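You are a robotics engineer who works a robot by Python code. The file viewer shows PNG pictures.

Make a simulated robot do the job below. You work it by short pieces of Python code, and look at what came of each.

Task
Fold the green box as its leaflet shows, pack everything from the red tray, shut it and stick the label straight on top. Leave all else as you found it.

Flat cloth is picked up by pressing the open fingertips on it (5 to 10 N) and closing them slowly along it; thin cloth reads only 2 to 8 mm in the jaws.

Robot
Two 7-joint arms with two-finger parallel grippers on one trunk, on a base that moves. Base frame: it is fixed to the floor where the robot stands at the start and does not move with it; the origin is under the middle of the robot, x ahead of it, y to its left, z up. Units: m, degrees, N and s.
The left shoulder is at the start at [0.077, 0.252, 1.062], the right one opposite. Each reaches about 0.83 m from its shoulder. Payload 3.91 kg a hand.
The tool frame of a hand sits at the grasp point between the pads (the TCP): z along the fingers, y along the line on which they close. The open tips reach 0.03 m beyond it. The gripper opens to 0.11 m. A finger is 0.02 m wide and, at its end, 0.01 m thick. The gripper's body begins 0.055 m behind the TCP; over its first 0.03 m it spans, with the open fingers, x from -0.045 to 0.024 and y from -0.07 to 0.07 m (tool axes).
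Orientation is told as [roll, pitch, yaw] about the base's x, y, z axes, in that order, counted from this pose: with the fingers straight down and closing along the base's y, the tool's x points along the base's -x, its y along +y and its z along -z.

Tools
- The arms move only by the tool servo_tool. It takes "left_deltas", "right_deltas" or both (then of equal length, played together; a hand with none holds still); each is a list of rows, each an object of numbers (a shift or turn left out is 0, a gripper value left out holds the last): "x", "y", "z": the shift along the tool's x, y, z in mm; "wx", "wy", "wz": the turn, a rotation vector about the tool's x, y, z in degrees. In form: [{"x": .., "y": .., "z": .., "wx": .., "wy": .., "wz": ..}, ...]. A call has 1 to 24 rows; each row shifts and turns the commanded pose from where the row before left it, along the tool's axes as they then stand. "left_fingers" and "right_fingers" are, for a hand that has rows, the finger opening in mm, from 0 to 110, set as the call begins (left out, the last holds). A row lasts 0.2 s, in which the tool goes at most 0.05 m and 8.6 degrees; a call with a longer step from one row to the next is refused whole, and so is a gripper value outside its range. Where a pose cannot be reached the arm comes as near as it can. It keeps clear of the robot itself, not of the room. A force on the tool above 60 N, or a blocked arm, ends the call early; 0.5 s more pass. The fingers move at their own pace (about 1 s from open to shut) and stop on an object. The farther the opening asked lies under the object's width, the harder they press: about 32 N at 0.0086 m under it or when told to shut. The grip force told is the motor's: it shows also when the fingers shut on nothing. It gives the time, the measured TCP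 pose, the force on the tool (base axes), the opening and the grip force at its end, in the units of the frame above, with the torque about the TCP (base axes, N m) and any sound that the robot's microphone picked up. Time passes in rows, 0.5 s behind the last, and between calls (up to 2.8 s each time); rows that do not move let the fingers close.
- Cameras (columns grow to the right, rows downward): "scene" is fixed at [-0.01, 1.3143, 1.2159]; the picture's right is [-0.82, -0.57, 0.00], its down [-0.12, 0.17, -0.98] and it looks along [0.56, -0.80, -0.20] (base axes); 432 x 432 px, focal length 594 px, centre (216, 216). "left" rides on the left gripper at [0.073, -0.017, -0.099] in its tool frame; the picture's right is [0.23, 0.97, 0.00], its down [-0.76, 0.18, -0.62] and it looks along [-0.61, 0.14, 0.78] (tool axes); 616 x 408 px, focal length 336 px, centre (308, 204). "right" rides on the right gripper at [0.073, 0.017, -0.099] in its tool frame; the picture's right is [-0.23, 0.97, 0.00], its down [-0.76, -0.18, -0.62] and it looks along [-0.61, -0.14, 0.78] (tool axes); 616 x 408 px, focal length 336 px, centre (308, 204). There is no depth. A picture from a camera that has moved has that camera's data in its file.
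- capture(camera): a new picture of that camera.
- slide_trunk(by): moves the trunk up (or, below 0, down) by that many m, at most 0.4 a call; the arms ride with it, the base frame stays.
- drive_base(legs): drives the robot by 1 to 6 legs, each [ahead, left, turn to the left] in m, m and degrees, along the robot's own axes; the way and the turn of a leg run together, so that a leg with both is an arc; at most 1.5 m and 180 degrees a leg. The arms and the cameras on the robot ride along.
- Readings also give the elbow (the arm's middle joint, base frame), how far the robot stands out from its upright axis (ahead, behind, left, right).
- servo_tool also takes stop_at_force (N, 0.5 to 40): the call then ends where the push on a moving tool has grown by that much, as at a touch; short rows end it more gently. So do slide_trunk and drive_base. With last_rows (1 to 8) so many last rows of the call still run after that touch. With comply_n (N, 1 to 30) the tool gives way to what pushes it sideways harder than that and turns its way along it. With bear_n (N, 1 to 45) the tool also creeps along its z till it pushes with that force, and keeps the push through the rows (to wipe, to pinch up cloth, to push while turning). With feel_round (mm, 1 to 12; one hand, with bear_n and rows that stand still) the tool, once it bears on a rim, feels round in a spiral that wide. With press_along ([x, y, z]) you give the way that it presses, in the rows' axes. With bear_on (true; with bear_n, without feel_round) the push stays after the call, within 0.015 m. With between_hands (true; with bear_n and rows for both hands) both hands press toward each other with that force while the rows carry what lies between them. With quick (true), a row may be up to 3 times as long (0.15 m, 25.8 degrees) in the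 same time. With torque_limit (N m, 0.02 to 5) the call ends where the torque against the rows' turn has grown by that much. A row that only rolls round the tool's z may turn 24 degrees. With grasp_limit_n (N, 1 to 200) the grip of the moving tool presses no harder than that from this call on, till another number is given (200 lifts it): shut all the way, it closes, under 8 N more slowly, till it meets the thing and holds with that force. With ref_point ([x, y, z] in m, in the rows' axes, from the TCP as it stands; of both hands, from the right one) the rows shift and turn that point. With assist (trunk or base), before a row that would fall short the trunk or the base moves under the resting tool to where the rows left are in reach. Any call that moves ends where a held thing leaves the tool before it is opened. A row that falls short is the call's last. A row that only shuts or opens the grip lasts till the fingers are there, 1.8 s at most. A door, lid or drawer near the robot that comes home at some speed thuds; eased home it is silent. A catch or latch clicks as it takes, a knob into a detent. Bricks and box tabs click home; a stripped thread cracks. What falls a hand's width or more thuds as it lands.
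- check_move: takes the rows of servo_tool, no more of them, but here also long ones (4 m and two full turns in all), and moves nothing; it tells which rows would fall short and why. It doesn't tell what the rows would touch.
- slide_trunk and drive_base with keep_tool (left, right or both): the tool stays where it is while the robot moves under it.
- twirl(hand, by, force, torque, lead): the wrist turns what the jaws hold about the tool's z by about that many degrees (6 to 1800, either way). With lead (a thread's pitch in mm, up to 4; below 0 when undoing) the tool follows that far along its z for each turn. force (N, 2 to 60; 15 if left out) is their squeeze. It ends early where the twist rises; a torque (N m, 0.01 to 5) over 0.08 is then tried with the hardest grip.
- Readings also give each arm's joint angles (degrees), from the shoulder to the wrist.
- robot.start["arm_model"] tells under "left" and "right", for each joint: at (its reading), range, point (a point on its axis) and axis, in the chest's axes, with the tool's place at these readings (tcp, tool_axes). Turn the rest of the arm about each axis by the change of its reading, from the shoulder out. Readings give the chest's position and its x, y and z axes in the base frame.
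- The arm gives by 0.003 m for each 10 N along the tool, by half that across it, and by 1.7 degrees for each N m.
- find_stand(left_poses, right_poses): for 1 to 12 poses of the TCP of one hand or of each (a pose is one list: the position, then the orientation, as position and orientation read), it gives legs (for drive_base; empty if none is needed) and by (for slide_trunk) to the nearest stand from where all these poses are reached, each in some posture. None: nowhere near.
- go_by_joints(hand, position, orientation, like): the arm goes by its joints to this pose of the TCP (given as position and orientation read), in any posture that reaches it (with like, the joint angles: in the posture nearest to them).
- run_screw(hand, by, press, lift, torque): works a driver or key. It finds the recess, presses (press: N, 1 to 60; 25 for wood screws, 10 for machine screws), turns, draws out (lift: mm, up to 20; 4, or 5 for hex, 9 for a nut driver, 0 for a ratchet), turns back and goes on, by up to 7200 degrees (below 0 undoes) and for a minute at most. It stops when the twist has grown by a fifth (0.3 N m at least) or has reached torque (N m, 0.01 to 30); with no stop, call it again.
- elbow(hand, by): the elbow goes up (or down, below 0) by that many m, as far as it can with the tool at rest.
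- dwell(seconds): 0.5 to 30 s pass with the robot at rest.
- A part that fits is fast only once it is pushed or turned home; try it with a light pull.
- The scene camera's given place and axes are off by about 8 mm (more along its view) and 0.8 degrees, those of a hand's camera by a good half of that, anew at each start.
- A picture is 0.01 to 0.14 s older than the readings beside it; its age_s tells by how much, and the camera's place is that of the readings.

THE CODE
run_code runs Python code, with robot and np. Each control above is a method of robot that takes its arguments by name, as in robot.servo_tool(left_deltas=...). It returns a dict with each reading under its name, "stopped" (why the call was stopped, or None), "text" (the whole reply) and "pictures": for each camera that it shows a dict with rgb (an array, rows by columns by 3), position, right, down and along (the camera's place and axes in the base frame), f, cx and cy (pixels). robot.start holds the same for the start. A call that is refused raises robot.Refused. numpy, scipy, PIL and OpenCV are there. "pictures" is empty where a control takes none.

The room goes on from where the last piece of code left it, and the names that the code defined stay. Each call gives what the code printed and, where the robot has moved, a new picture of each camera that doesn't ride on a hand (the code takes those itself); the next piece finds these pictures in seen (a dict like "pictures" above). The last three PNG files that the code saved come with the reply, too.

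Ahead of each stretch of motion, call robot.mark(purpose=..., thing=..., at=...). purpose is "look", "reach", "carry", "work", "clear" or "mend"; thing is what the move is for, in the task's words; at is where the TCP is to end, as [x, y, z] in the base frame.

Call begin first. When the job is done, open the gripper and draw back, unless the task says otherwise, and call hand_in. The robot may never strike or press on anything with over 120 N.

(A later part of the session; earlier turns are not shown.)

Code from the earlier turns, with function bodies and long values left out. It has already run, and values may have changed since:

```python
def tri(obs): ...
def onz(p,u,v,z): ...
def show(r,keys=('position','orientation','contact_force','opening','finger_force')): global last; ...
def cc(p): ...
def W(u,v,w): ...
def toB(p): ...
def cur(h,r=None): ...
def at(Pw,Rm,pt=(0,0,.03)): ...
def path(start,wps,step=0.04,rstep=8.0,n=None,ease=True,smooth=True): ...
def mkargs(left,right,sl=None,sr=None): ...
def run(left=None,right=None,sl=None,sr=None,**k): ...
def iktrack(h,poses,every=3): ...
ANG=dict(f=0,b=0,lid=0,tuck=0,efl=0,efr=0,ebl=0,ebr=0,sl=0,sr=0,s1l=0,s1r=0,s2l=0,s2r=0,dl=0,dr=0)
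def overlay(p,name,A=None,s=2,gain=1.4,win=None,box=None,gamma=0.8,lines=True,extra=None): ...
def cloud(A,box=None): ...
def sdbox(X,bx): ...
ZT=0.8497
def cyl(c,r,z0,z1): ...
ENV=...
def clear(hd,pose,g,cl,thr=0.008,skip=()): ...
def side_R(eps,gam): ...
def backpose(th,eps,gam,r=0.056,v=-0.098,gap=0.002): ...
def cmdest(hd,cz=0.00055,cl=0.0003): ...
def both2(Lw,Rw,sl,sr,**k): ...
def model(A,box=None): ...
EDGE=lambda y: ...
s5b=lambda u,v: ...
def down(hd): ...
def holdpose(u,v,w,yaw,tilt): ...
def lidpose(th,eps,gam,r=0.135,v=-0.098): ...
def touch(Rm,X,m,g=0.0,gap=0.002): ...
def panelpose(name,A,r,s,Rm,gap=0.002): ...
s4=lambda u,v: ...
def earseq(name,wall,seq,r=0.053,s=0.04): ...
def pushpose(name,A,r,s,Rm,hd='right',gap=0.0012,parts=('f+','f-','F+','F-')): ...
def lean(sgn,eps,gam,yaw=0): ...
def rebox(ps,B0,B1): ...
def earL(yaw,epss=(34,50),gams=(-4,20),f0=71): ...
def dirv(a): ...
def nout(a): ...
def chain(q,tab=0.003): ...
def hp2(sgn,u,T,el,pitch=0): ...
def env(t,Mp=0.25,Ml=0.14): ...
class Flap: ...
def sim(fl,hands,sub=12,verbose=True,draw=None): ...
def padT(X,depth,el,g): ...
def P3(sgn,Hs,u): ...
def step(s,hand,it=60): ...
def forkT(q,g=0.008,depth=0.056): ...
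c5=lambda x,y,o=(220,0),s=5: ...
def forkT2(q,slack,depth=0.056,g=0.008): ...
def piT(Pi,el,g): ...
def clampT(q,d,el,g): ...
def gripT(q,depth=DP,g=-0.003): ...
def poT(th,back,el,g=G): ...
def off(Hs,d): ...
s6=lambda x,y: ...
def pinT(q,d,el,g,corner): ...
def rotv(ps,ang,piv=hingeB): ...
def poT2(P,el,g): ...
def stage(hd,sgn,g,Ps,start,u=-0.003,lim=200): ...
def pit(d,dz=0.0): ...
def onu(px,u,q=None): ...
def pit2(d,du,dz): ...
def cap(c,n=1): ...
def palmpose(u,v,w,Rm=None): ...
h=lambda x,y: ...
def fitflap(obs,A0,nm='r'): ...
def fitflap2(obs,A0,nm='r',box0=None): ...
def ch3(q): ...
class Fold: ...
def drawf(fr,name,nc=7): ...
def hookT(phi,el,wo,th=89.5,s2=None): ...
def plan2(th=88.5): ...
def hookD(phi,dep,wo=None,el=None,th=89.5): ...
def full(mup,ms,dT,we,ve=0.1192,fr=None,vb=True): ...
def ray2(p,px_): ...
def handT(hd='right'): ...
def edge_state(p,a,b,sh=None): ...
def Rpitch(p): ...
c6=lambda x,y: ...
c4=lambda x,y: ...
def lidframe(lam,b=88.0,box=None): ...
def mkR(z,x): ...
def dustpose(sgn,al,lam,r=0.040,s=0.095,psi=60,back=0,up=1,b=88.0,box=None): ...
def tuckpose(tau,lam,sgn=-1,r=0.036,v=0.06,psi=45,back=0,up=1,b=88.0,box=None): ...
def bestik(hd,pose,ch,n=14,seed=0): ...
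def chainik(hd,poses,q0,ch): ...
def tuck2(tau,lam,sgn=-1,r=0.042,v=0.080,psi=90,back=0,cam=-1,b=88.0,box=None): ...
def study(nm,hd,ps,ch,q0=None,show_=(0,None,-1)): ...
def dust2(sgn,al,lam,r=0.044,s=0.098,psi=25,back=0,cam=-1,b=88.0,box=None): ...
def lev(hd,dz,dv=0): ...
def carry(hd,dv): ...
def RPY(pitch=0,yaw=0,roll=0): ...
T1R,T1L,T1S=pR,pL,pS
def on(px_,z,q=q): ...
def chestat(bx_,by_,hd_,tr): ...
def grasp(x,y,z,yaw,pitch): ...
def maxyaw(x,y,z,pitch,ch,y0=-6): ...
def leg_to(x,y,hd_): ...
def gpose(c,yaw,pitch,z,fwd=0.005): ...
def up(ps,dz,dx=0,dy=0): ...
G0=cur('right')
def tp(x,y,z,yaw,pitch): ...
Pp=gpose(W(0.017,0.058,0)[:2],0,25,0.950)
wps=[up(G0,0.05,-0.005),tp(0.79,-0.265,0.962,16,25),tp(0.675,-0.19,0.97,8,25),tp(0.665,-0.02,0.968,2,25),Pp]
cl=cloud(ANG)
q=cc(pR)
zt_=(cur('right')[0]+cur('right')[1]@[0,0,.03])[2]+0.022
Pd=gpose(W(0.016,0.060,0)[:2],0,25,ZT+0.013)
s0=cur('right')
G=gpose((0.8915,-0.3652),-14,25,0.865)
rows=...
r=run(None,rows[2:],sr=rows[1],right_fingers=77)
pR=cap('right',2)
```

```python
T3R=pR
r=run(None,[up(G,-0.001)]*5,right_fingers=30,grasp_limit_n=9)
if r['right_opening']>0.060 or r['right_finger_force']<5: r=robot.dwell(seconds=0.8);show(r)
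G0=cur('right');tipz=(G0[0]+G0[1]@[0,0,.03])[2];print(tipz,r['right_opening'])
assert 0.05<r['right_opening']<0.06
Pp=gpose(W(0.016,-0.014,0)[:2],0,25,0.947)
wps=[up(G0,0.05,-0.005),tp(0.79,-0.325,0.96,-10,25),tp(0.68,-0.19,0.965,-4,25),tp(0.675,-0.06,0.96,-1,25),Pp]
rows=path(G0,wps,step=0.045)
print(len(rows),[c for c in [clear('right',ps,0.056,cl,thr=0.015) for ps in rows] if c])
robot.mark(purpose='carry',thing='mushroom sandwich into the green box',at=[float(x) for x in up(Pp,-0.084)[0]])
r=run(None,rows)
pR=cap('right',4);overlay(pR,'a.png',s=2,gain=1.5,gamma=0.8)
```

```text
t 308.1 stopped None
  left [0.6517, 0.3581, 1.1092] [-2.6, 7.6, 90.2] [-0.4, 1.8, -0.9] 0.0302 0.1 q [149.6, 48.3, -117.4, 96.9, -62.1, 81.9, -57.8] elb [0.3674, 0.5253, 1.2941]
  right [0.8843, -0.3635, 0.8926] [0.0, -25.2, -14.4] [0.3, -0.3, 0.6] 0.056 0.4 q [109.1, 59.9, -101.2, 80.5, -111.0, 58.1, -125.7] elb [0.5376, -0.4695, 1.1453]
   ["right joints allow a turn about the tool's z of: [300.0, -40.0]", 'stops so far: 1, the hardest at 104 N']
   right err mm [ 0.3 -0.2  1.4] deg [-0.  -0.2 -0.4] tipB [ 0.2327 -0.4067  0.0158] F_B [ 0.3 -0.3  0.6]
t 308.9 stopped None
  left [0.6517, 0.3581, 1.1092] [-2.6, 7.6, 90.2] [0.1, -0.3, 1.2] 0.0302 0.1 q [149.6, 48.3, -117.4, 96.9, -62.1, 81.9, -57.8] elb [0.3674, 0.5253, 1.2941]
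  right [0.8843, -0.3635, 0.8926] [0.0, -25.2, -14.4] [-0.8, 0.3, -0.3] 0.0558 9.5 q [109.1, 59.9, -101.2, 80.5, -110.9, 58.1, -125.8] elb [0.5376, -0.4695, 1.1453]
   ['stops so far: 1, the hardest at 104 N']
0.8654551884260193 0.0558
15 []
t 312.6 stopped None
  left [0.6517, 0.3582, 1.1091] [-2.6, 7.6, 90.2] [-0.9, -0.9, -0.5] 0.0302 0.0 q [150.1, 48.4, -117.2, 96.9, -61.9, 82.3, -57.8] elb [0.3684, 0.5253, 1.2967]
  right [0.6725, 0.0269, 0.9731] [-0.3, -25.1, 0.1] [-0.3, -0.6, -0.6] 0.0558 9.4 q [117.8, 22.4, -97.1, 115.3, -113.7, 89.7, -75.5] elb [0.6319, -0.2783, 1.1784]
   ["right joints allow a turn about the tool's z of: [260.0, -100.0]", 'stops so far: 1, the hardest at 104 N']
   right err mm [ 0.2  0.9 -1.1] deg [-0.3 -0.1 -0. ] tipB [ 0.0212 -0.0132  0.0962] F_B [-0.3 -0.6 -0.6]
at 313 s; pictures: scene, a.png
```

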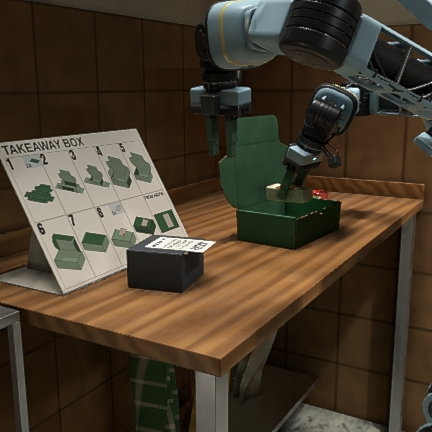

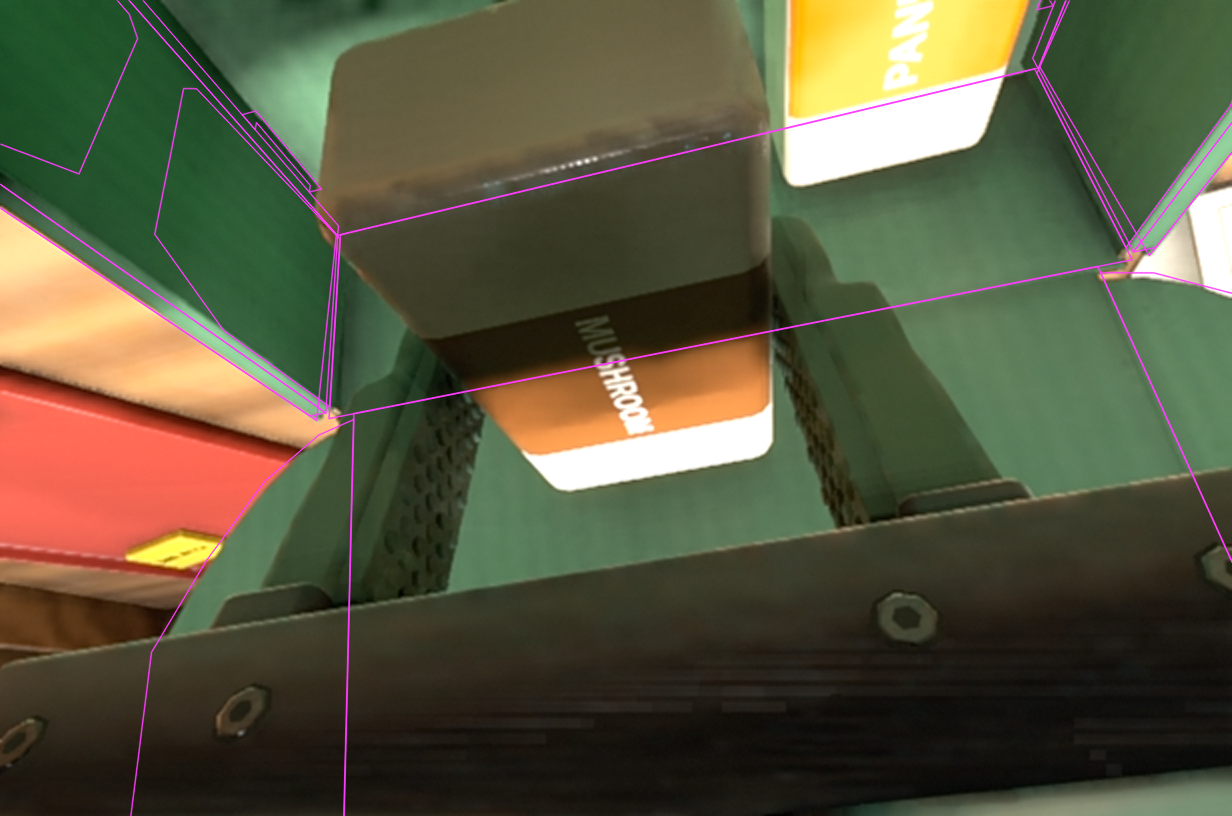

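```python
Pd=gpose(W(0.017,-0.0135,0)[:2],0,25,ZT+0.0155)
rows=path(cur('right'),[up(Pd,0.012)],step=0.03)+[up(Pd,0.004),Pd]
r=run(None,rows)
assert r['stopped'] is None and r['right_contact_force'][2]<12
r=run(None,[cur('right')],right_fingers=63)
s0=cur('right')
G=tp(0.7745,-0.306,0.868,-50,0)
Gp=up(G,0.035)
rows=path(s0,[up(s0,0.07,-0.004,-0.001),tp(0.675,-0.12,0.962,-12,17),tp(0.71,-0.24,0.952,-35,6),Gp],step=0.045)
print(len(rows),[c for c in [clear('right',ps,0.074,cl,thr=0.012) for ps in rows[2:]] if c],robot.check_move(**mkargs(None,rows))['text'])
robot.mark(purpose='reach',thing='mint dip on the red tray',at=[float(x) for x in G[0]])
r=run(None,rows[:2]);pB=cap('right',3);r=run(None,rows[2:],sr=rows[1],right_fingers=74)
pR=cap('right',3);overlay(pB,'b.png',s=2,gain=1.5,gamma=0.8)
circ=lambda c,r_,z:np.array([[c[0]+r_*np.cos(t),c[1]+r_*np.sin(t),z] for t in np.linspace(0,2*np.pi,40)])
overlay(pR,'a.png',s=2,lines=False,gain=1.3,gamma=0.9,extra=[circ((0.7745,-0.306),0.0255,0.881)])
```

```text
t 314.1 stopped None
  left [0.6517, 0.3581, 1.1092] [-2.6, 7.6, 90.2] [0.3, -0.5, 0.4] 0.0302 0.1 q [150.1, 48.4, -117.2, 96.9, -61.9, 82.3, -57.8] elb [0.3684, 0.5253, 1.2967]
  right [0.6725, 0.0273, 0.8916] [0.3, -24.7, -0.1] [0.0, 0.8, -0.6] 0.0558 9.0 q [110.1, 21.6, -103.3, 112.8, -123.6, 84.2, -73.3] elb [0.6305, -0.2725, 1.1347]
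   ["right joints allow a turn about the tool's z of: [280.0, -120.0]", 'stops so far: 1, the hardest at 104 N']
   right err mm [-0.8  0.8 -0.8] deg [0.3 0.3 0. ] tipB [ 0.021  -0.0126  0.0146] F_B [ 0.   0.8 -0.6]
t 315.3 stopped None
  left [0.6517, 0.358, 1.1091] [-2.6, 7.6, 90.2] [-1.3, -0.1, -0.1] 0.0302 0.0 q [150.1, 48.4, -117.2, 96.9, -61.9, 82.3, -57.8] elb [0.3684, 0.5253, 1.2967]
  right [0.6725, 0.0257, 0.8918] [0.3, -24.7, -0.1] [-0.6, -0.4, -0.4] 0.0631 0.0 q [110.0, 21.6, -103.3, 112.7, -123.8, 84.1, -73.2] elb [0.6294, -0.271, 1.133]
   ["right joints allow a turn about the tool's z of: [280.0, -120.0]", 'stops so far: 1, the hardest at 104 N']
   right err mm [ 0.  -1.6  0.2] deg [0. 0. 0.] tipB [ 0.021  -0.0142  0.0148] F_B [-0.6 -0.4 -0.4]
14 [] every row is in reach
t 316.2 stopped None
  left [0.6516, 0.3581, 1.109] [-2.6, 7.6, 90.2] [-0.2, -0.3, -0.7] 0.0302 0.0 q [150.1, 48.4, -117.2, 96.9, -61.9, 82.3, -57.8] elb [0.3684, 0.5253, 1.2967]
  right [0.6673, 0.0256, 0.9522] [0.3, -24.7, 0.0] [-0.1, 0.0, -0.1] 0.0631 0.0 q [115.5, 22.6, -98.3, 116.1, -116.4, 88.8, -74.3] elb [0.6283, -0.2781, 1.1647]
   ["right joints allow a turn about the tool's z of: [260.0, -100.0]", 'stops so far: 1, the hardest at 104 N']
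   right err mm [-1.8  0.5 -0.2] deg [-0.  -0.   0.1] tipB [ 0.0158 -0.0142  0.0752] F_B [-0.1  0.  -0.1]
t 319.1 stopped None
  left [0.6517, 0.3581, 1.1093] [-2.6, 7.6, 90.2] [-0.2, -0.4, -0.2] 0.0302 0.1 q [149.6, 48.3, -117.4, 96.9, -62.1, 82.0, -57.8] elb [0.3696, 0.5217, 1.2969]
  right [0.7743, -0.3055, 0.9341] [0.0, -0.1, -50.0] [-0.2, 0.6, 0.4] 0.0736 0.2 q [110.9, 63.0, -93.1, 93.5, -91.8, 84.3, -89.3] elb [0.5241, -0.4852, 1.1555]
   ["right joints allow a turn about the tool's z of: [260.0, -80.0]", 'stops so far: 1, the hardest at 104 N']
   right err mm [-0.2  0.5  1.1] deg [-0.1 -0.1 -0. ] tipB [ 0.1103 -0.3455  0.0544] F_B [-0.2  0.6  0.4]
at 319 s; pictures: scene, b.png, a.png
```

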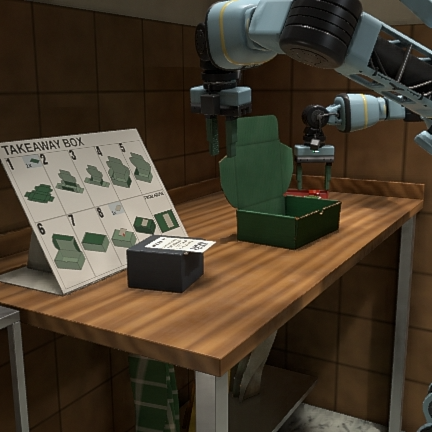

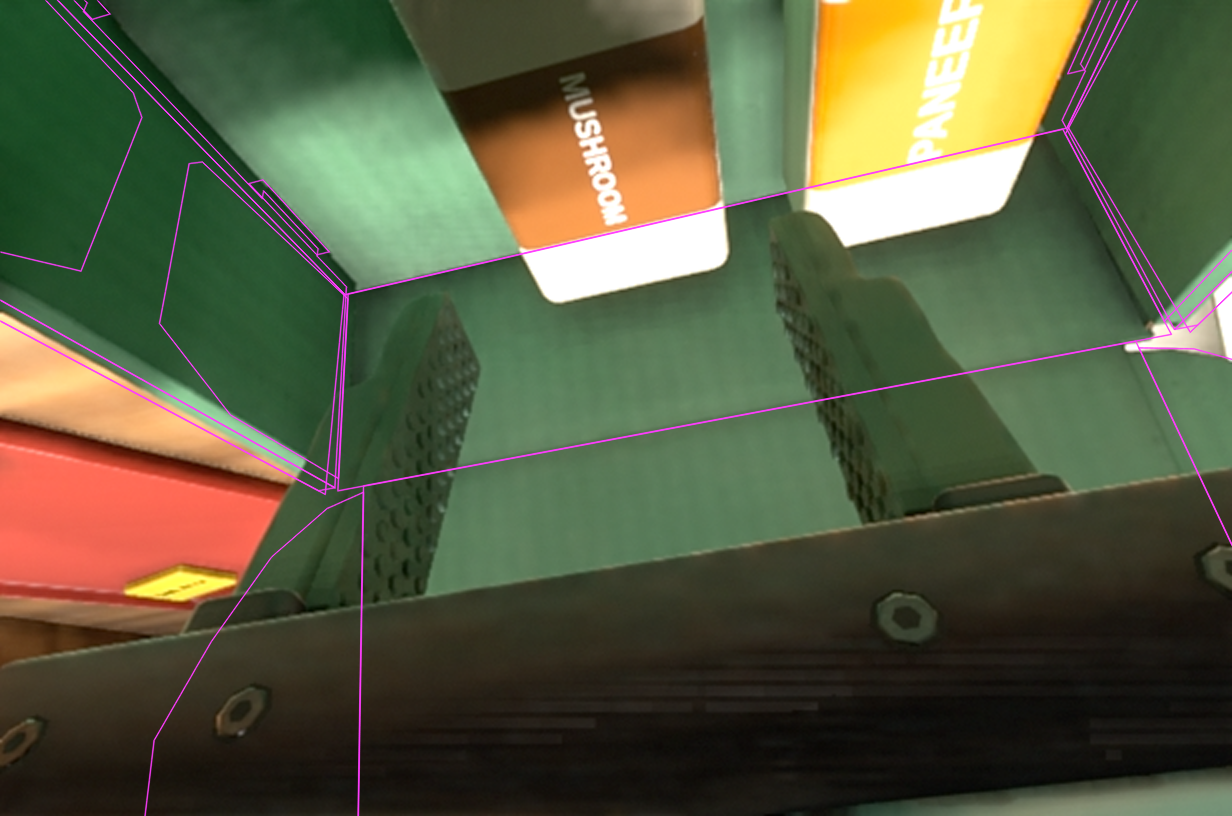

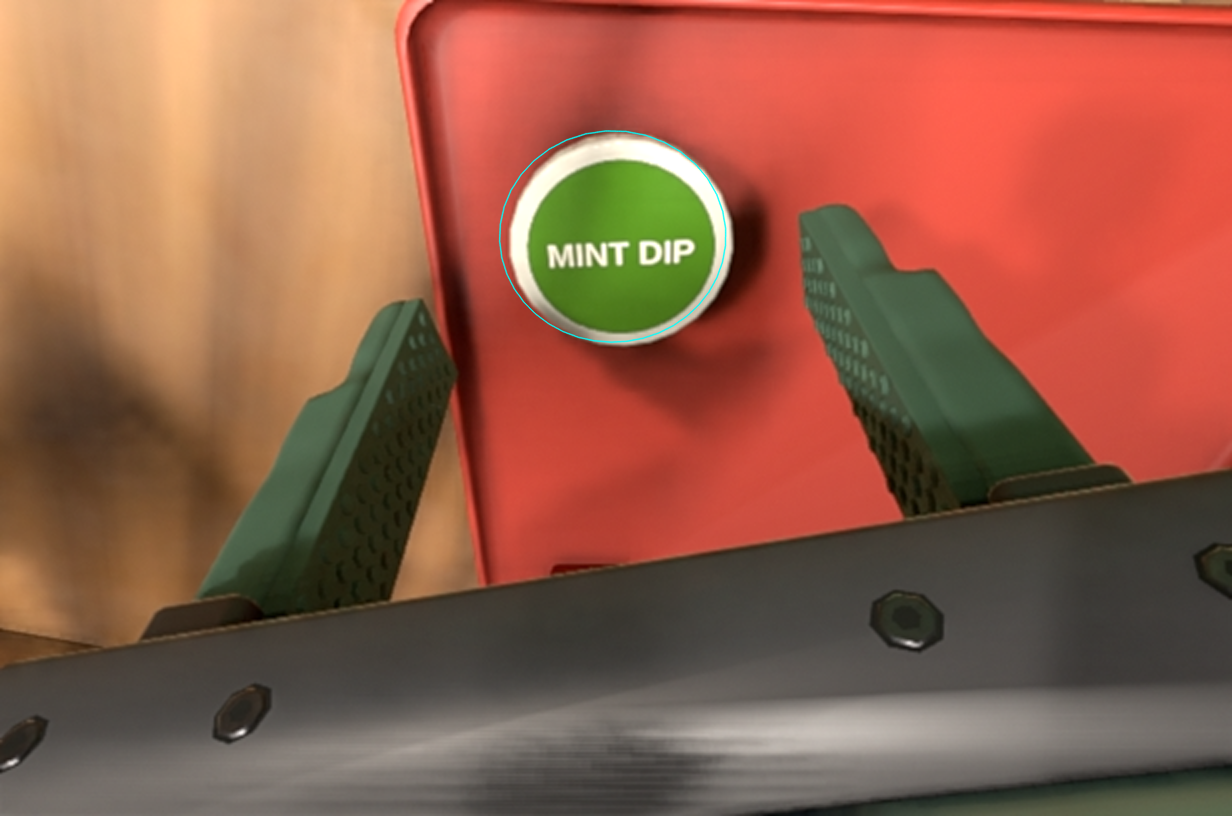

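```python
X,res=tri([(cc(T1R),*h(656,108)),(cc(pR),*h(621,243))]);print(X,res)
print('sandwiches',[np.round(toB(onz(cc(pB),*h(*p_),ZT+0.035)),4) for p_ in [(548,303),(729,266),(442,92),(702,22),(806,205),(1003,210)]])
G=tp(X[0],X[1],0.8675,-50,0)
r=run(None,path(cur('right'),[G],n=2,ease=False))
r=run(None,[cur('right')],right_fingers=25,grasp_limit_n=8)
if r['right_finger_force']<4: r=robot.dwell(seconds=0.8);show(r)
pR=cap('right',3);overlay(pR,'a.png',s=2,lines=False,gain=1.3,gamma=0.9)
```

```text
[ 0.7765 -0.3058  0.8776] [0.0003 0.0003]
sandwiches [array([ 0.0632, -0.0427,  0.035 ]), array([0.0644, 0.0108, 0.035 ]), array([-0.0104, -0.0418,  0.035 ]), array([-0.0104,  0.0102,  0.035 ]), array([0.0463, 0.0318, 0.035 ]), array([0.0661, 0.0857, 0.035 ])]
t 319.9 stopped None
  left [0.6516, 0.358, 1.1093] [-2.6, 7.6, 90.2] [-0.3, -0.6, -0.6] 0.0302 0.0 q [149.6, 48.3, -117.4, 96.9, -62.1, 82.0, -57.8] elb [0.3696, 0.5217, 1.2969]
  right [0.7792, -0.3056, 0.8978] [0.1, -0.2, -49.8] [0.4, -0.1, -0.1] 0.0736 0.1 q [107.0, 61.8, -93.9, 91.5, -93.8, 80.1, -89.8] elb [0.5284, -0.4794, 1.1421]
   ["right joints allow a turn about the tool's z of: [260.0, -80.0]", 'stops so far: 1, the hardest at 104 N']
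   right err mm [2.7 0.2 0.3] deg [-0.1 -0.2  0.2] tipB [ 0.1153 -0.3456  0.0181] F_B [ 0.4 -0.1 -0.1]
t 321.7 stopped None
  left [0.6517, 0.3581, 1.1092] [-2.6, 7.6, 90.2] [-0.3, -0.2, -0.6] 0.0302 0.1 q [149.6, 48.3, -117.4, 96.9, -62.1, 82.0, -57.8] elb [0.3696, 0.5217, 1.2969]
  right [0.7782, -0.3048, 0.8963] [0.1, -0.3, -49.8] [-0.5, -0.2, -0.1] 0.0509 8.2 q [107.0, 61.9, -93.9, 91.7, -93.8, 80.1, -89.7] elb [0.5284, -0.4794, 1.1421]
   ["right joints allow a turn about the tool's z of: [260.0, -80.0]", 'stops so far: 1, the hardest at 104 N']
   right err mm [-1.   0.8 -1.5] deg [-0.1 -0.1 -0. ] tipB [ 0.1143 -0.3449  0.0166] F_B [-0.5 -0.2 -0.1]
at 322 s; pictures: scene, a.png
```

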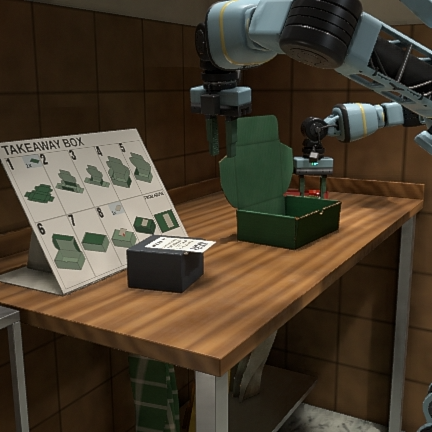

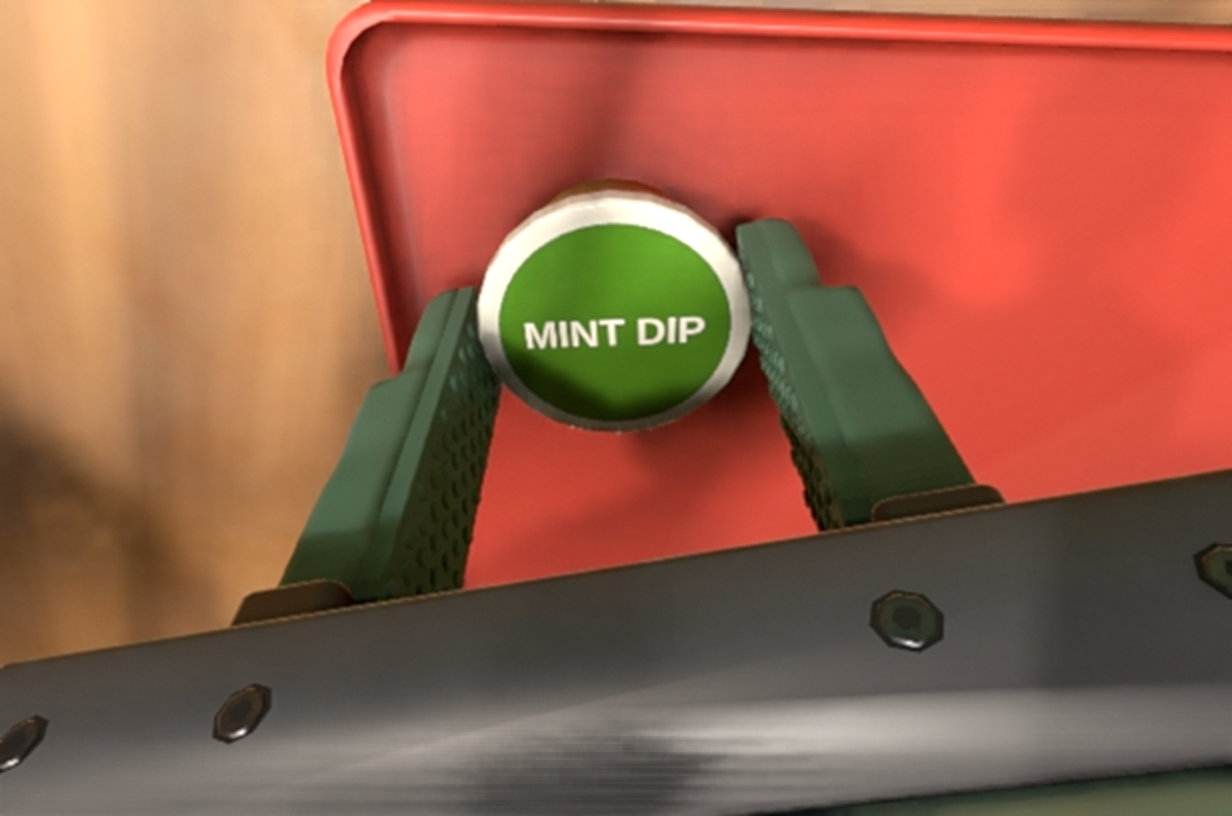

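```python
G0=cur('right');Pp=tp(*W(-0.010,-0.073,0)[:2],0.948,-88,0)
wps=[up(G0,0.05,-0.004),tp(0.715,-0.26,0.955,-62,0),tp(0.655,-0.15,0.958,-78,0),Pp]
rows=path(G0,wps,step=0.04)
print(len(rows),[c for c in [clear('right',ps,0.051,cl,thr=0.015) for ps in rows] if c],robot.check_move(**mkargs(None,rows))['text'])
robot.mark(purpose='carry',thing='mint dip into the green box',at=[float(x) for x in up(Pp,-0.083)[0]])
r=run(None,rows)
pR=cap('right',4);overlay(pR,'a.png',s=2,gain=1.5,gamma=0.8,extra=[circ(W(-0.010,-0.073,0),0.0255,ZT+0.028)])
```

```text
11 [] every row is in reach
t 324.4 stopped None
  left [0.6517, 0.3579, 1.1091] [-2.4, 7.6, 90.1] [0.7, -0.3, 0.0] 0.0302 0.0 q [150.0, 48.4, -117.2, 96.9, -62.0, 82.3, -57.8] elb [0.3724, 0.5225, 1.294]
  right [0.654, -0.0323, 0.98] [-0.2, -0.1, -88.2] [-0.6, 0.1, -0.2] 0.0511 8.8 q [117.3, 33.3, -92.7, 111.7, -87.7, 88.3, -3.3] elb [0.6185, -0.336, 1.1792]
   ["right joints allow a turn about the tool's z of: [170.0, -160.0]", 'stops so far: 1, the hardest at 104 N']
   right err mm [0.  0.7 2. ] deg [-0.1  0.2 -0.2] tipB [-0.0101 -0.0724  0.1003] F_B [-0.6  0.1 -0.2]
at 324 s; pictures: scene, a.png
```

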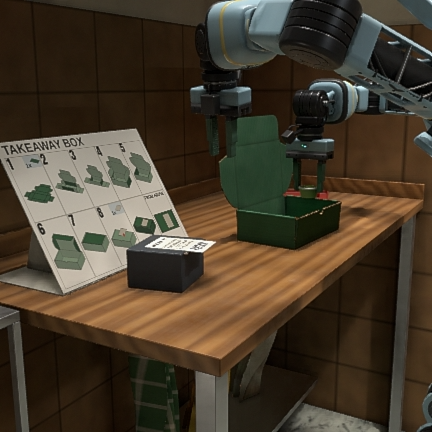

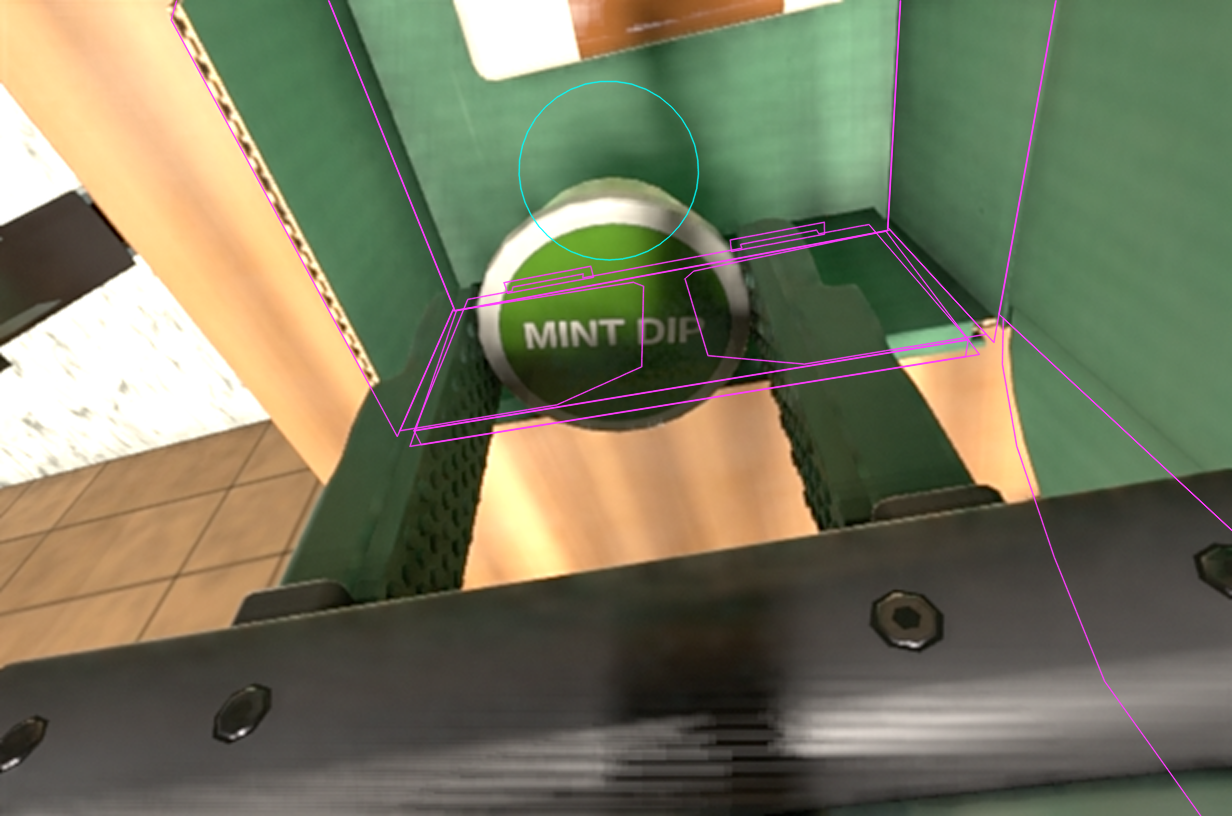

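```python
q=cc(pR);T4R=pR
print('foot',[np.round(toB(onz(q,*h(*p_),ZT+0.003)),4) for p_ in [(815,221),(875,208),(458,288)]],'ridge',[np.round(toB(onz(q,*h(*p_),ZT+0.0755)),4) for p_ in [(888,338),(897,360)]])
print('sandwich',[np.round(toB(onz(q,*h(*p_),ZT+0.035)),4) for p_ in [(490,80),(840,2),(455,0)]])
Pd=tp(*W(-0.010,-0.0705,0)[:2],ZT+0.0158,-88,0)
rows=path(cur('right'),[up(Pd,0.012)],step=0.03)+[up(Pd,0.004),Pd]
r=run(None,rows)
assert r['stopped'] is None and r['right_contact_force'][2]<12
r=run(None,[cur('right')],right_fingers=62)
pR=cap('right',2);overlay(pR,'a.png',s=2,gain=1.6,gamma=0.8,lines=False)
```

```text
foot [array([ 0.0531, -0.11  ,  0.003 ]), array([ 0.0728, -0.1094,  0.003 ]), array([-0.0732, -0.1097,  0.003 ])] ridge [array([ 0.0542, -0.11  ,  0.0755]), array([ 0.0569, -0.1174,  0.0755])]
sandwich [array([-0.0337, -0.0401,  0.035 ]), array([ 0.0524, -0.0404,  0.035 ]), array([-0.0363, -0.0219,  0.035 ])]
t 326.1 stopped None
  left [0.6514, 0.3581, 1.1092] [-2.5, 7.7, 90.3] [-0.2, 0.3, 0.3] 0.0302 0.0 q [149.9, 48.4, -117.3, 96.9, -62.0, 82.2, -57.8] elb [0.3724, 0.5225, 1.294]
  right [0.6546, -0.0319, 0.8962] [0.2, 0.3, -88.1] [0.1, -0.1, 3.2] 0.0511 8.4 q [109.6, 32.5, -98.4, 110.1, -97.4, 80.9, -3.3] elb [0.6171, -0.3332, 1.1362]
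   ["right joints allow a turn about the tool's z of: [180.0, -170.0]", 'stops so far: 1, the hardest at 104 N']
   right err mm [ 0.6 -1.4  0.7] deg [ 0.3 -0.2 -0.1] tipB [-0.0093 -0.0717  0.0165] F_B [ 0.1 -0.1  3.2]
t 327.0 stopped None
  left [0.6517, 0.358, 1.1092] [-2.5, 7.7, 90.3] [0.1, 0.0, 0.0] 0.0302 0.0 q [149.9, 48.4, -117.3, 96.9, -62.0, 82.2, -57.8] elb [0.3724, 0.5225, 1.294]
  right [0.6547, -0.0319, 0.8962] [0.1, 0.3, -88.1] [0.3, 0.7, -1.2] 0.0617 0.0 q [109.6, 32.5, -98.4, 110.1, -97.4, 81.0, -3.3] elb [0.6171, -0.3332, 1.1362]
   ["right joints allow a turn about the tool's z of: [180.0, -170.0]", 'stops so far: 1, the hardest at 104 N']
   right err mm [0.1 0.  0. ] deg [-0.   0.1  0. ] tipB [-0.0093 -0.0717  0.0165] F_B [ 0.3  0.7 -1.2]
at 327 s; pictures: scene, a.png
```

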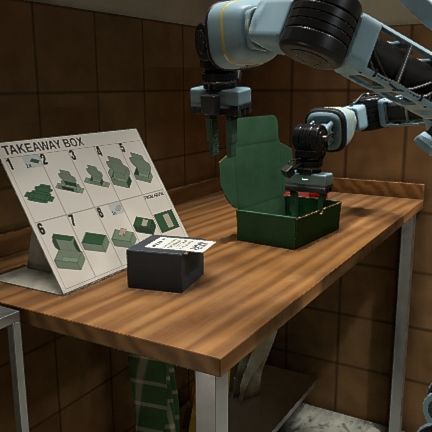

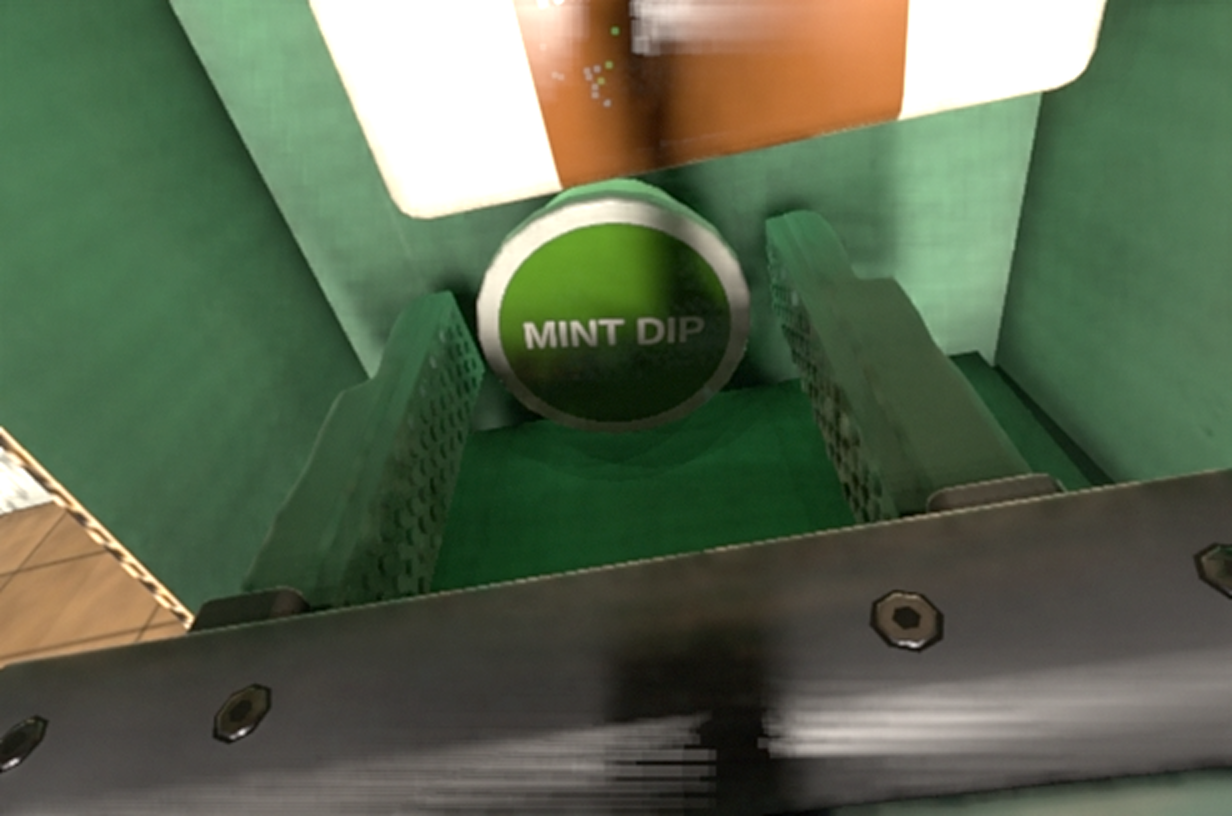

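```python
s0=cur('right')
G=tp(0.846,-0.464,0.858,-65,0);Gp=up(G,0.03)
rows=path(s0,[up(s0,0.07,-0.001),tp(0.66,-0.16,0.955,-82,0),tp(0.76,-0.35,0.945,-72,0),up(Gp,0.02,-0.008,0.01),Gp],step=0.045)
print(len(rows),[c for c in [clear('right',ps,0.062,cl,thr=0.012) for ps in rows] if c],robot.check_move(**mkargs(None,rows))['text']);iktrack('right',rows[-3:],1)
robot.mark(purpose='reach',thing='ketchup on the red tray',at=[float(x) for x in G[0]])
r=run(None,rows[:2]);r=run(None,rows[2:],sr=rows[1],right_fingers=43)
pR=cap('right',4)
def rect(c,yaw,L,Wd,z):
    d=np.array([np.cos(np.radians(yaw)),np.sin(np.radians(yaw))]);n=np.array([-d[1],d[0]])
    return np.array([[*(np.array(c[:2])+d*a*L/2+n*b*Wd/2),z] for a,b in ((1,1),(1,-1),(-1,-1),(-1,1))])
overlay(pR,'a.png',s=2,lines=False,gain=1.3,gamma=0.9,extra=[rect((0.846,-0.464),-65,0.051,0.031,0.863)])
```

```text
17 [] every row is in reach
0 [114.  64. -94.  70. -89.  86. -98.] 0.0 0.0 [ 0.52 -0.49  1.16]
1 [ 112.   61.  -94.   60.  -88.   84. -106.] 0.0 0.0 [ 0.53 -0.48  1.15]
2 [ 110.   60.  -94.   56.  -87.   82. -108.] 0.0 0.0 [ 0.54 -0.47  1.15]
t 327.9 stopped None
  left [0.6516, 0.3581, 1.109] [-2.5, 7.7, 90.3] [0.0, 0.7, -0.4] 0.0302 0.0 q [149.9, 48.4, -117.3, 96.9, -62.0, 82.2, -57.8] elb [0.3724, 0.5225, 1.294]
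  right [0.6531, -0.0335, 0.9583] [0.2, 0.4, -88.1] [-0.3, 0.0, -0.2] 0.0617 0.0 q [114.8, 33.5, -93.8, 112.2, -90.8, 86.4, -2.9] elb [0.6146, -0.3387, 1.1665]
   ["right joints allow a turn about the tool's z of: [170.0, -160.0]", 'stops so far: 1, the hardest at 104 N']
   right err mm [-0.6 -1.6  0.5] deg [ 0.1 -0.1 -0. ] tipB [-0.0108 -0.0733  0.0786] F_B [-0.3  0.  -0.2]
t 331.4 stopped None
  left [0.6515, 0.3581, 1.1093] [-2.5, 7.7, 90.3] [-0.4, -0.3, 0.7] 0.0302 0.1 q [149.9, 48.4, -117.3, 96.9, -62.0, 82.2, -57.8] elb [0.3677, 0.5259, 1.2944]
  right [0.8475, -0.4655, 0.9169] [0.0, 0.1, -64.6] [0.3, -0.6, 0.1] 0.0439 0.0 q [109.6, 58.5, -94.2, 53.7, -87.1, 82.4, -110.1] elb [0.5441, -0.4654, 1.1491]
   ["right joints allow a turn about the tool's z of: [280.0, -60.0]", 'stops so far: 1, the hardest at 104 N']
   right err mm [ 1.5 -1.5 -1.1] deg [0.1 0.  0.4] tipB [ 0.1835 -0.5055  0.0372] F_B [ 0.3 -0.6  0.1]
at 331 s; pictures: scene, a.png
```

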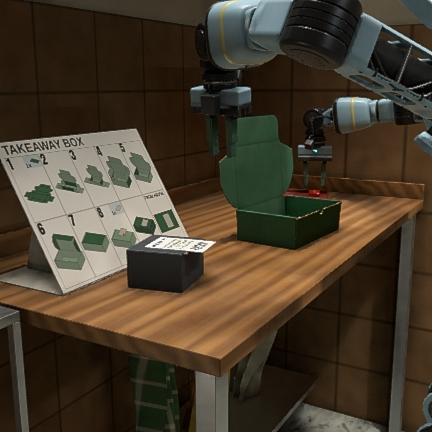

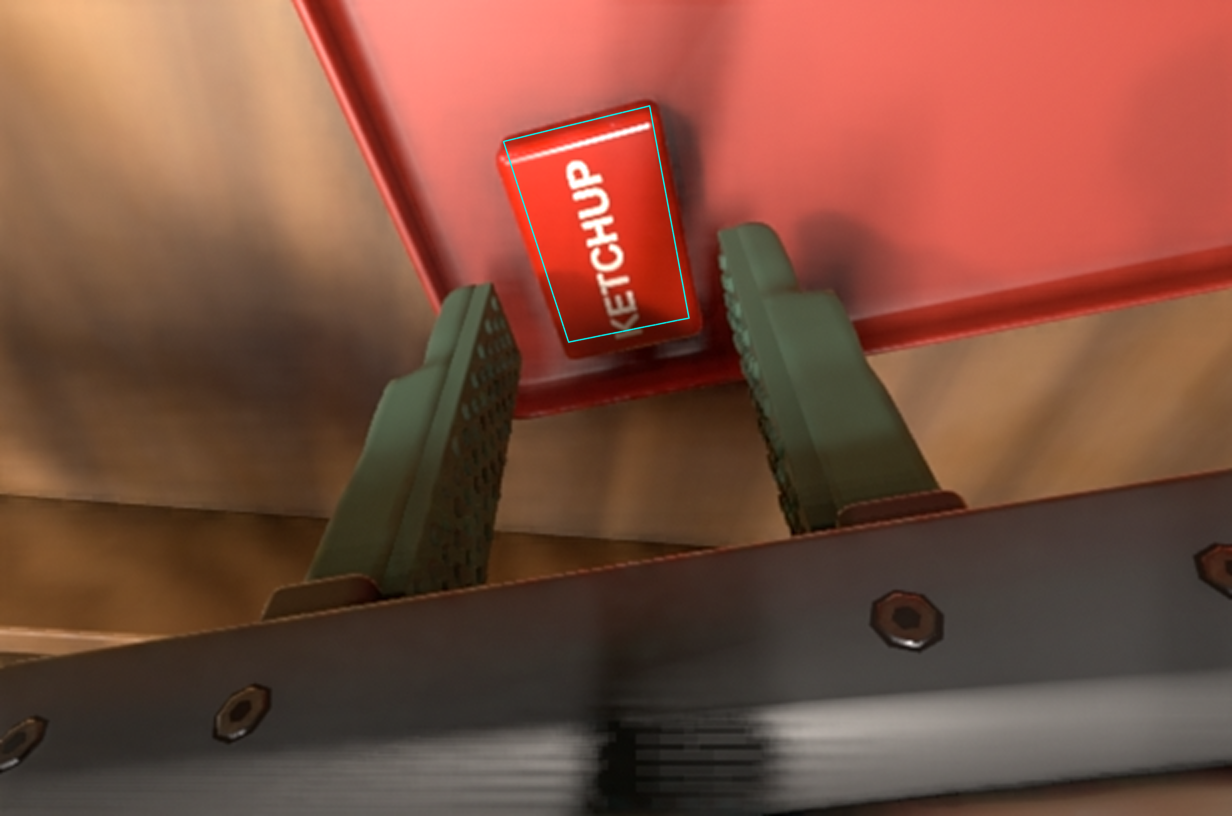

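```python
P1,e1=tri([(cc(T3R),*h(78,335)),(cc(pR),*h(582,160))]);P2,e2=tri([(cc(T3R),*h(62,438)),(cc(pR),*h(627,337))]);print(P1,e1,P2,e2)
zk=(P1[2]+P2[2])/2
K_=np.array([onz(cc(pR),*h(*p_),zk-0.001) for p_ in [(497,160),(662,121),(704,330),(570,360)]]);c=K_.mean(0);print(np.round(K_,4),c,np.linalg.norm(K_[0]-K_[1]),np.linalg.norm(K_[1]-K_[2]))
d=K_[2]+K_[3]-K_[0]-K_[1];yw=np.degrees(np.arctan2(d[1],d[0]));print(yw)
G=tp(c[0],c[1],0.8562,yw,0)
r=run(None,[up(G,0.015),up(G,0.004),G])
assert r['right_contact_force'][2]<5
r=run(None,[cur('right')],right_fingers=10,grasp_limit_n=8)
if r['right_finger_force']<4: r=robot.dwell(seconds=0.8);show(r)
pR=cap('right',3);overlay(pR,'a.png',s=2,lines=False,gain=1.3,gamma=0.9)
```

```text
[ 0.8377 -0.4469  0.8654] [0.0001 0.0001] [ 0.8568 -0.4868  0.866 ] [0.0006 0.0006]
[[ 0.8203 -0.4508  0.8647]
 [ 0.8521 -0.4361  0.8647]
 [ 0.8748 -0.482   0.8647]
 [ 0.8437 -0.4977  0.8647]] [ 0.8477 -0.4667  0.8647] 0.035060350110364055 0.0512192037584142
-63.54313687187209
t 332.3 stopped None
  left [0.6517, 0.358, 1.1092] [-2.5, 7.7, 90.3] [0.3, 0.5, -0.8] 0.0302 0.0 q [149.9, 48.4, -117.3, 96.9, -62.0, 82.2, -57.8] elb [0.3677, 0.5259, 1.2944]
  right [0.8479, -0.4643, 0.885] [-0.1, 0.1, -63.6] [-0.9, 0.9, 0.2] 0.0439 0.2 q [105.9, 57.2, -94.1, 51.6, -86.6, 78.9, -111.9] elb [0.5474, -0.4586, 1.1318]
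   ["right joints allow a turn about the tool's z of: [280.0, -60.0]", 'stops so far: 1, the hardest at 104 N']
   right err mm [ 0.2  2.4 -1.2] deg [ 0.   0.1 -0.1] tipB [ 0.1838 -0.5043  0.0053] F_B [-0.9  0.9  0.2]
t 333.3 stopped None
  left [0.6517, 0.3581, 1.1092] [-2.5, 7.7, 90.3] [-0.8, 0.2, -0.4] 0.0302 0.1 q [149.9, 48.4, -117.3, 96.9, -62.0, 82.2, -57.8] elb [0.3677, 0.5259, 1.2944]
  right [0.848, -0.4643, 0.885] [-0.1, 0.1, -63.6] [-0.4, -0.3, 0.2] 0.0354 8.7 q [105.9, 57.2, -94.1, 51.6, -86.6, 78.9, -111.9] elb [0.5474, -0.4586, 1.1318]
   ["right joints allow a turn about the tool's z of: [280.0, -60.0]", 'stops so far: 1, the hardest at 104 N']
   right err mm [0.1 0.  0. ] deg [0. 0. 0.] tipB [ 0.1839 -0.5043  0.0053] F_B [-0.4 -0.3  0.2]
at 333 s; pictures: scene, a.png
```

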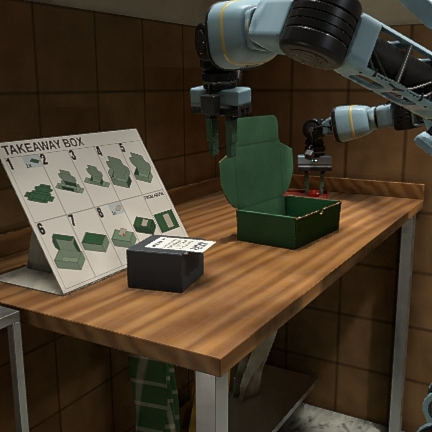

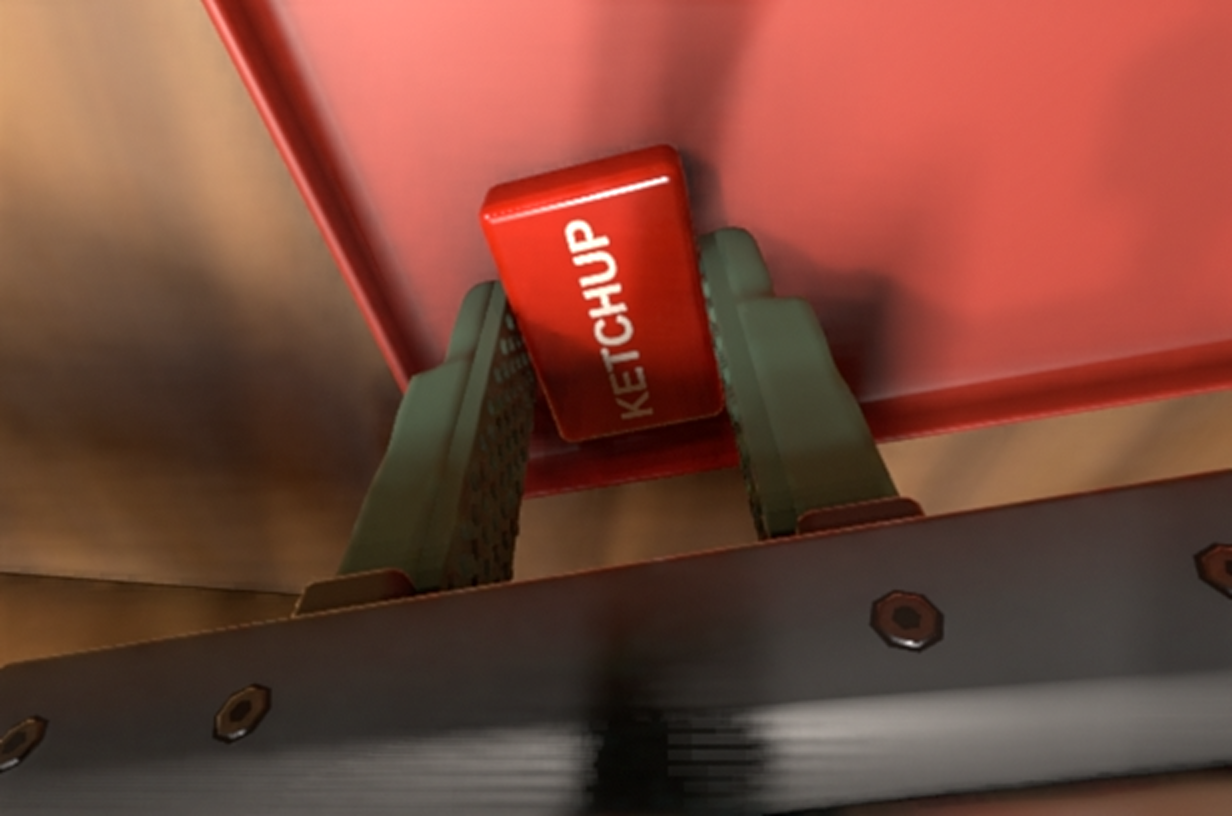

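```python
G0=cur('right');c=W(-0.001,-0.0105,0);Pd=tp(c[0],c[1],ZT+0.039,-90,0)
wps=[up(G0,0.05,-0.008,0.012),tp(0.755,-0.345,0.945,-72,0),tp(0.662,-0.16,0.955,-84,0),up(Pd,0.062,0,-0.015),up(Pd,0.035),up(Pd,0.009)]
rows=path(G0,wps,step=0.045)
print(len(rows),[c for c in [clear('right',ps,0.036,cl,thr=0.012) for ps in rows] if c])
robot.mark(purpose='carry',thing='ketchup into the green box',at=[float(x) for x in Pd[0]])
r=run(None,rows)
r=run(None,[up(Pd,0.003),up(Pd,0),up(Pd,-0.003)],stop_at_force=2.5)
pR=cap('right',3);overlay(pR,'a.png',s=2,lines=False,gain=1.3,gamma=0.9)
```

```text
16 []
t 336.9 stopped None
  left [0.6518, 0.3579, 1.1093] [-2.5, 7.6, 90.2] [0.5, -1.0, -0.1] 0.0302 0.0 q [150.0, 48.4, -117.2, 96.9, -62.0, 82.2, -57.8] elb [0.3697, 0.5207, 1.2941]
  right [0.6624, 0.029, 0.9277] [0.2, -0.3, -90.3] [-0.8, -0.1, 0.5] 0.0355 8.3 q [112.5, 22.2, -96.0, 101.5, -92.9, 84.1, 0.0] elb [0.6294, -0.2756, 1.1539]
   ["right joints allow a turn about the tool's z of: [170.0, -170.0]", 'stops so far: 1, the hardest at 104 N']
   right err mm [-0.6 -0.5 -0. ] deg [-0.3 -0.2 -0.3] tipB [-0.0015 -0.0112  0.048 ] F_B [-0.8 -0.1  0.5]
t 338.2 stopped stopped in row 3 (right hand): the force on the tool changed by as much as was asked; the commanded pose now lies on the row's line, as far along as the tool got
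  left [0.6516, 0.3581, 1.1091] [-2.5, 7.6, 90.3] [1.0, 1.2, 0.4] 0.0302 0.0 q [150.0, 48.4, -117.2, 96.9, -62.0, 82.2, -57.8] elb [0.3697, 0.5207, 1.2941]
  right [0.664, 0.0288, 0.9181] [-0.1, 0.3, -90.1] [-0.3, 0.3, -0.9] 0.0355 8.0 q [111.4, 22.2, -96.3, 101.0, -93.8, 83.1, -0.5] elb [0.6334, -0.2773, 1.1468]
   ["right joints allow a turn about the tool's z of: [170.0, -170.0]", 'stops so far: 1, the hardest at 104 N', "stopped in row 3 (right hand): the force on the tool changed by as much as was asked; the commanded pose now lies on the row's line, as far along as the tool got"]
   right err mm [ 1.  -0.7  2.4] deg [ 0.3  0.1 -0.1] tipB [-0.0001 -0.011   0.0384] F_B [-0.3  0.3 -0.9]
at 338 s; pictures: scene, a.png
```

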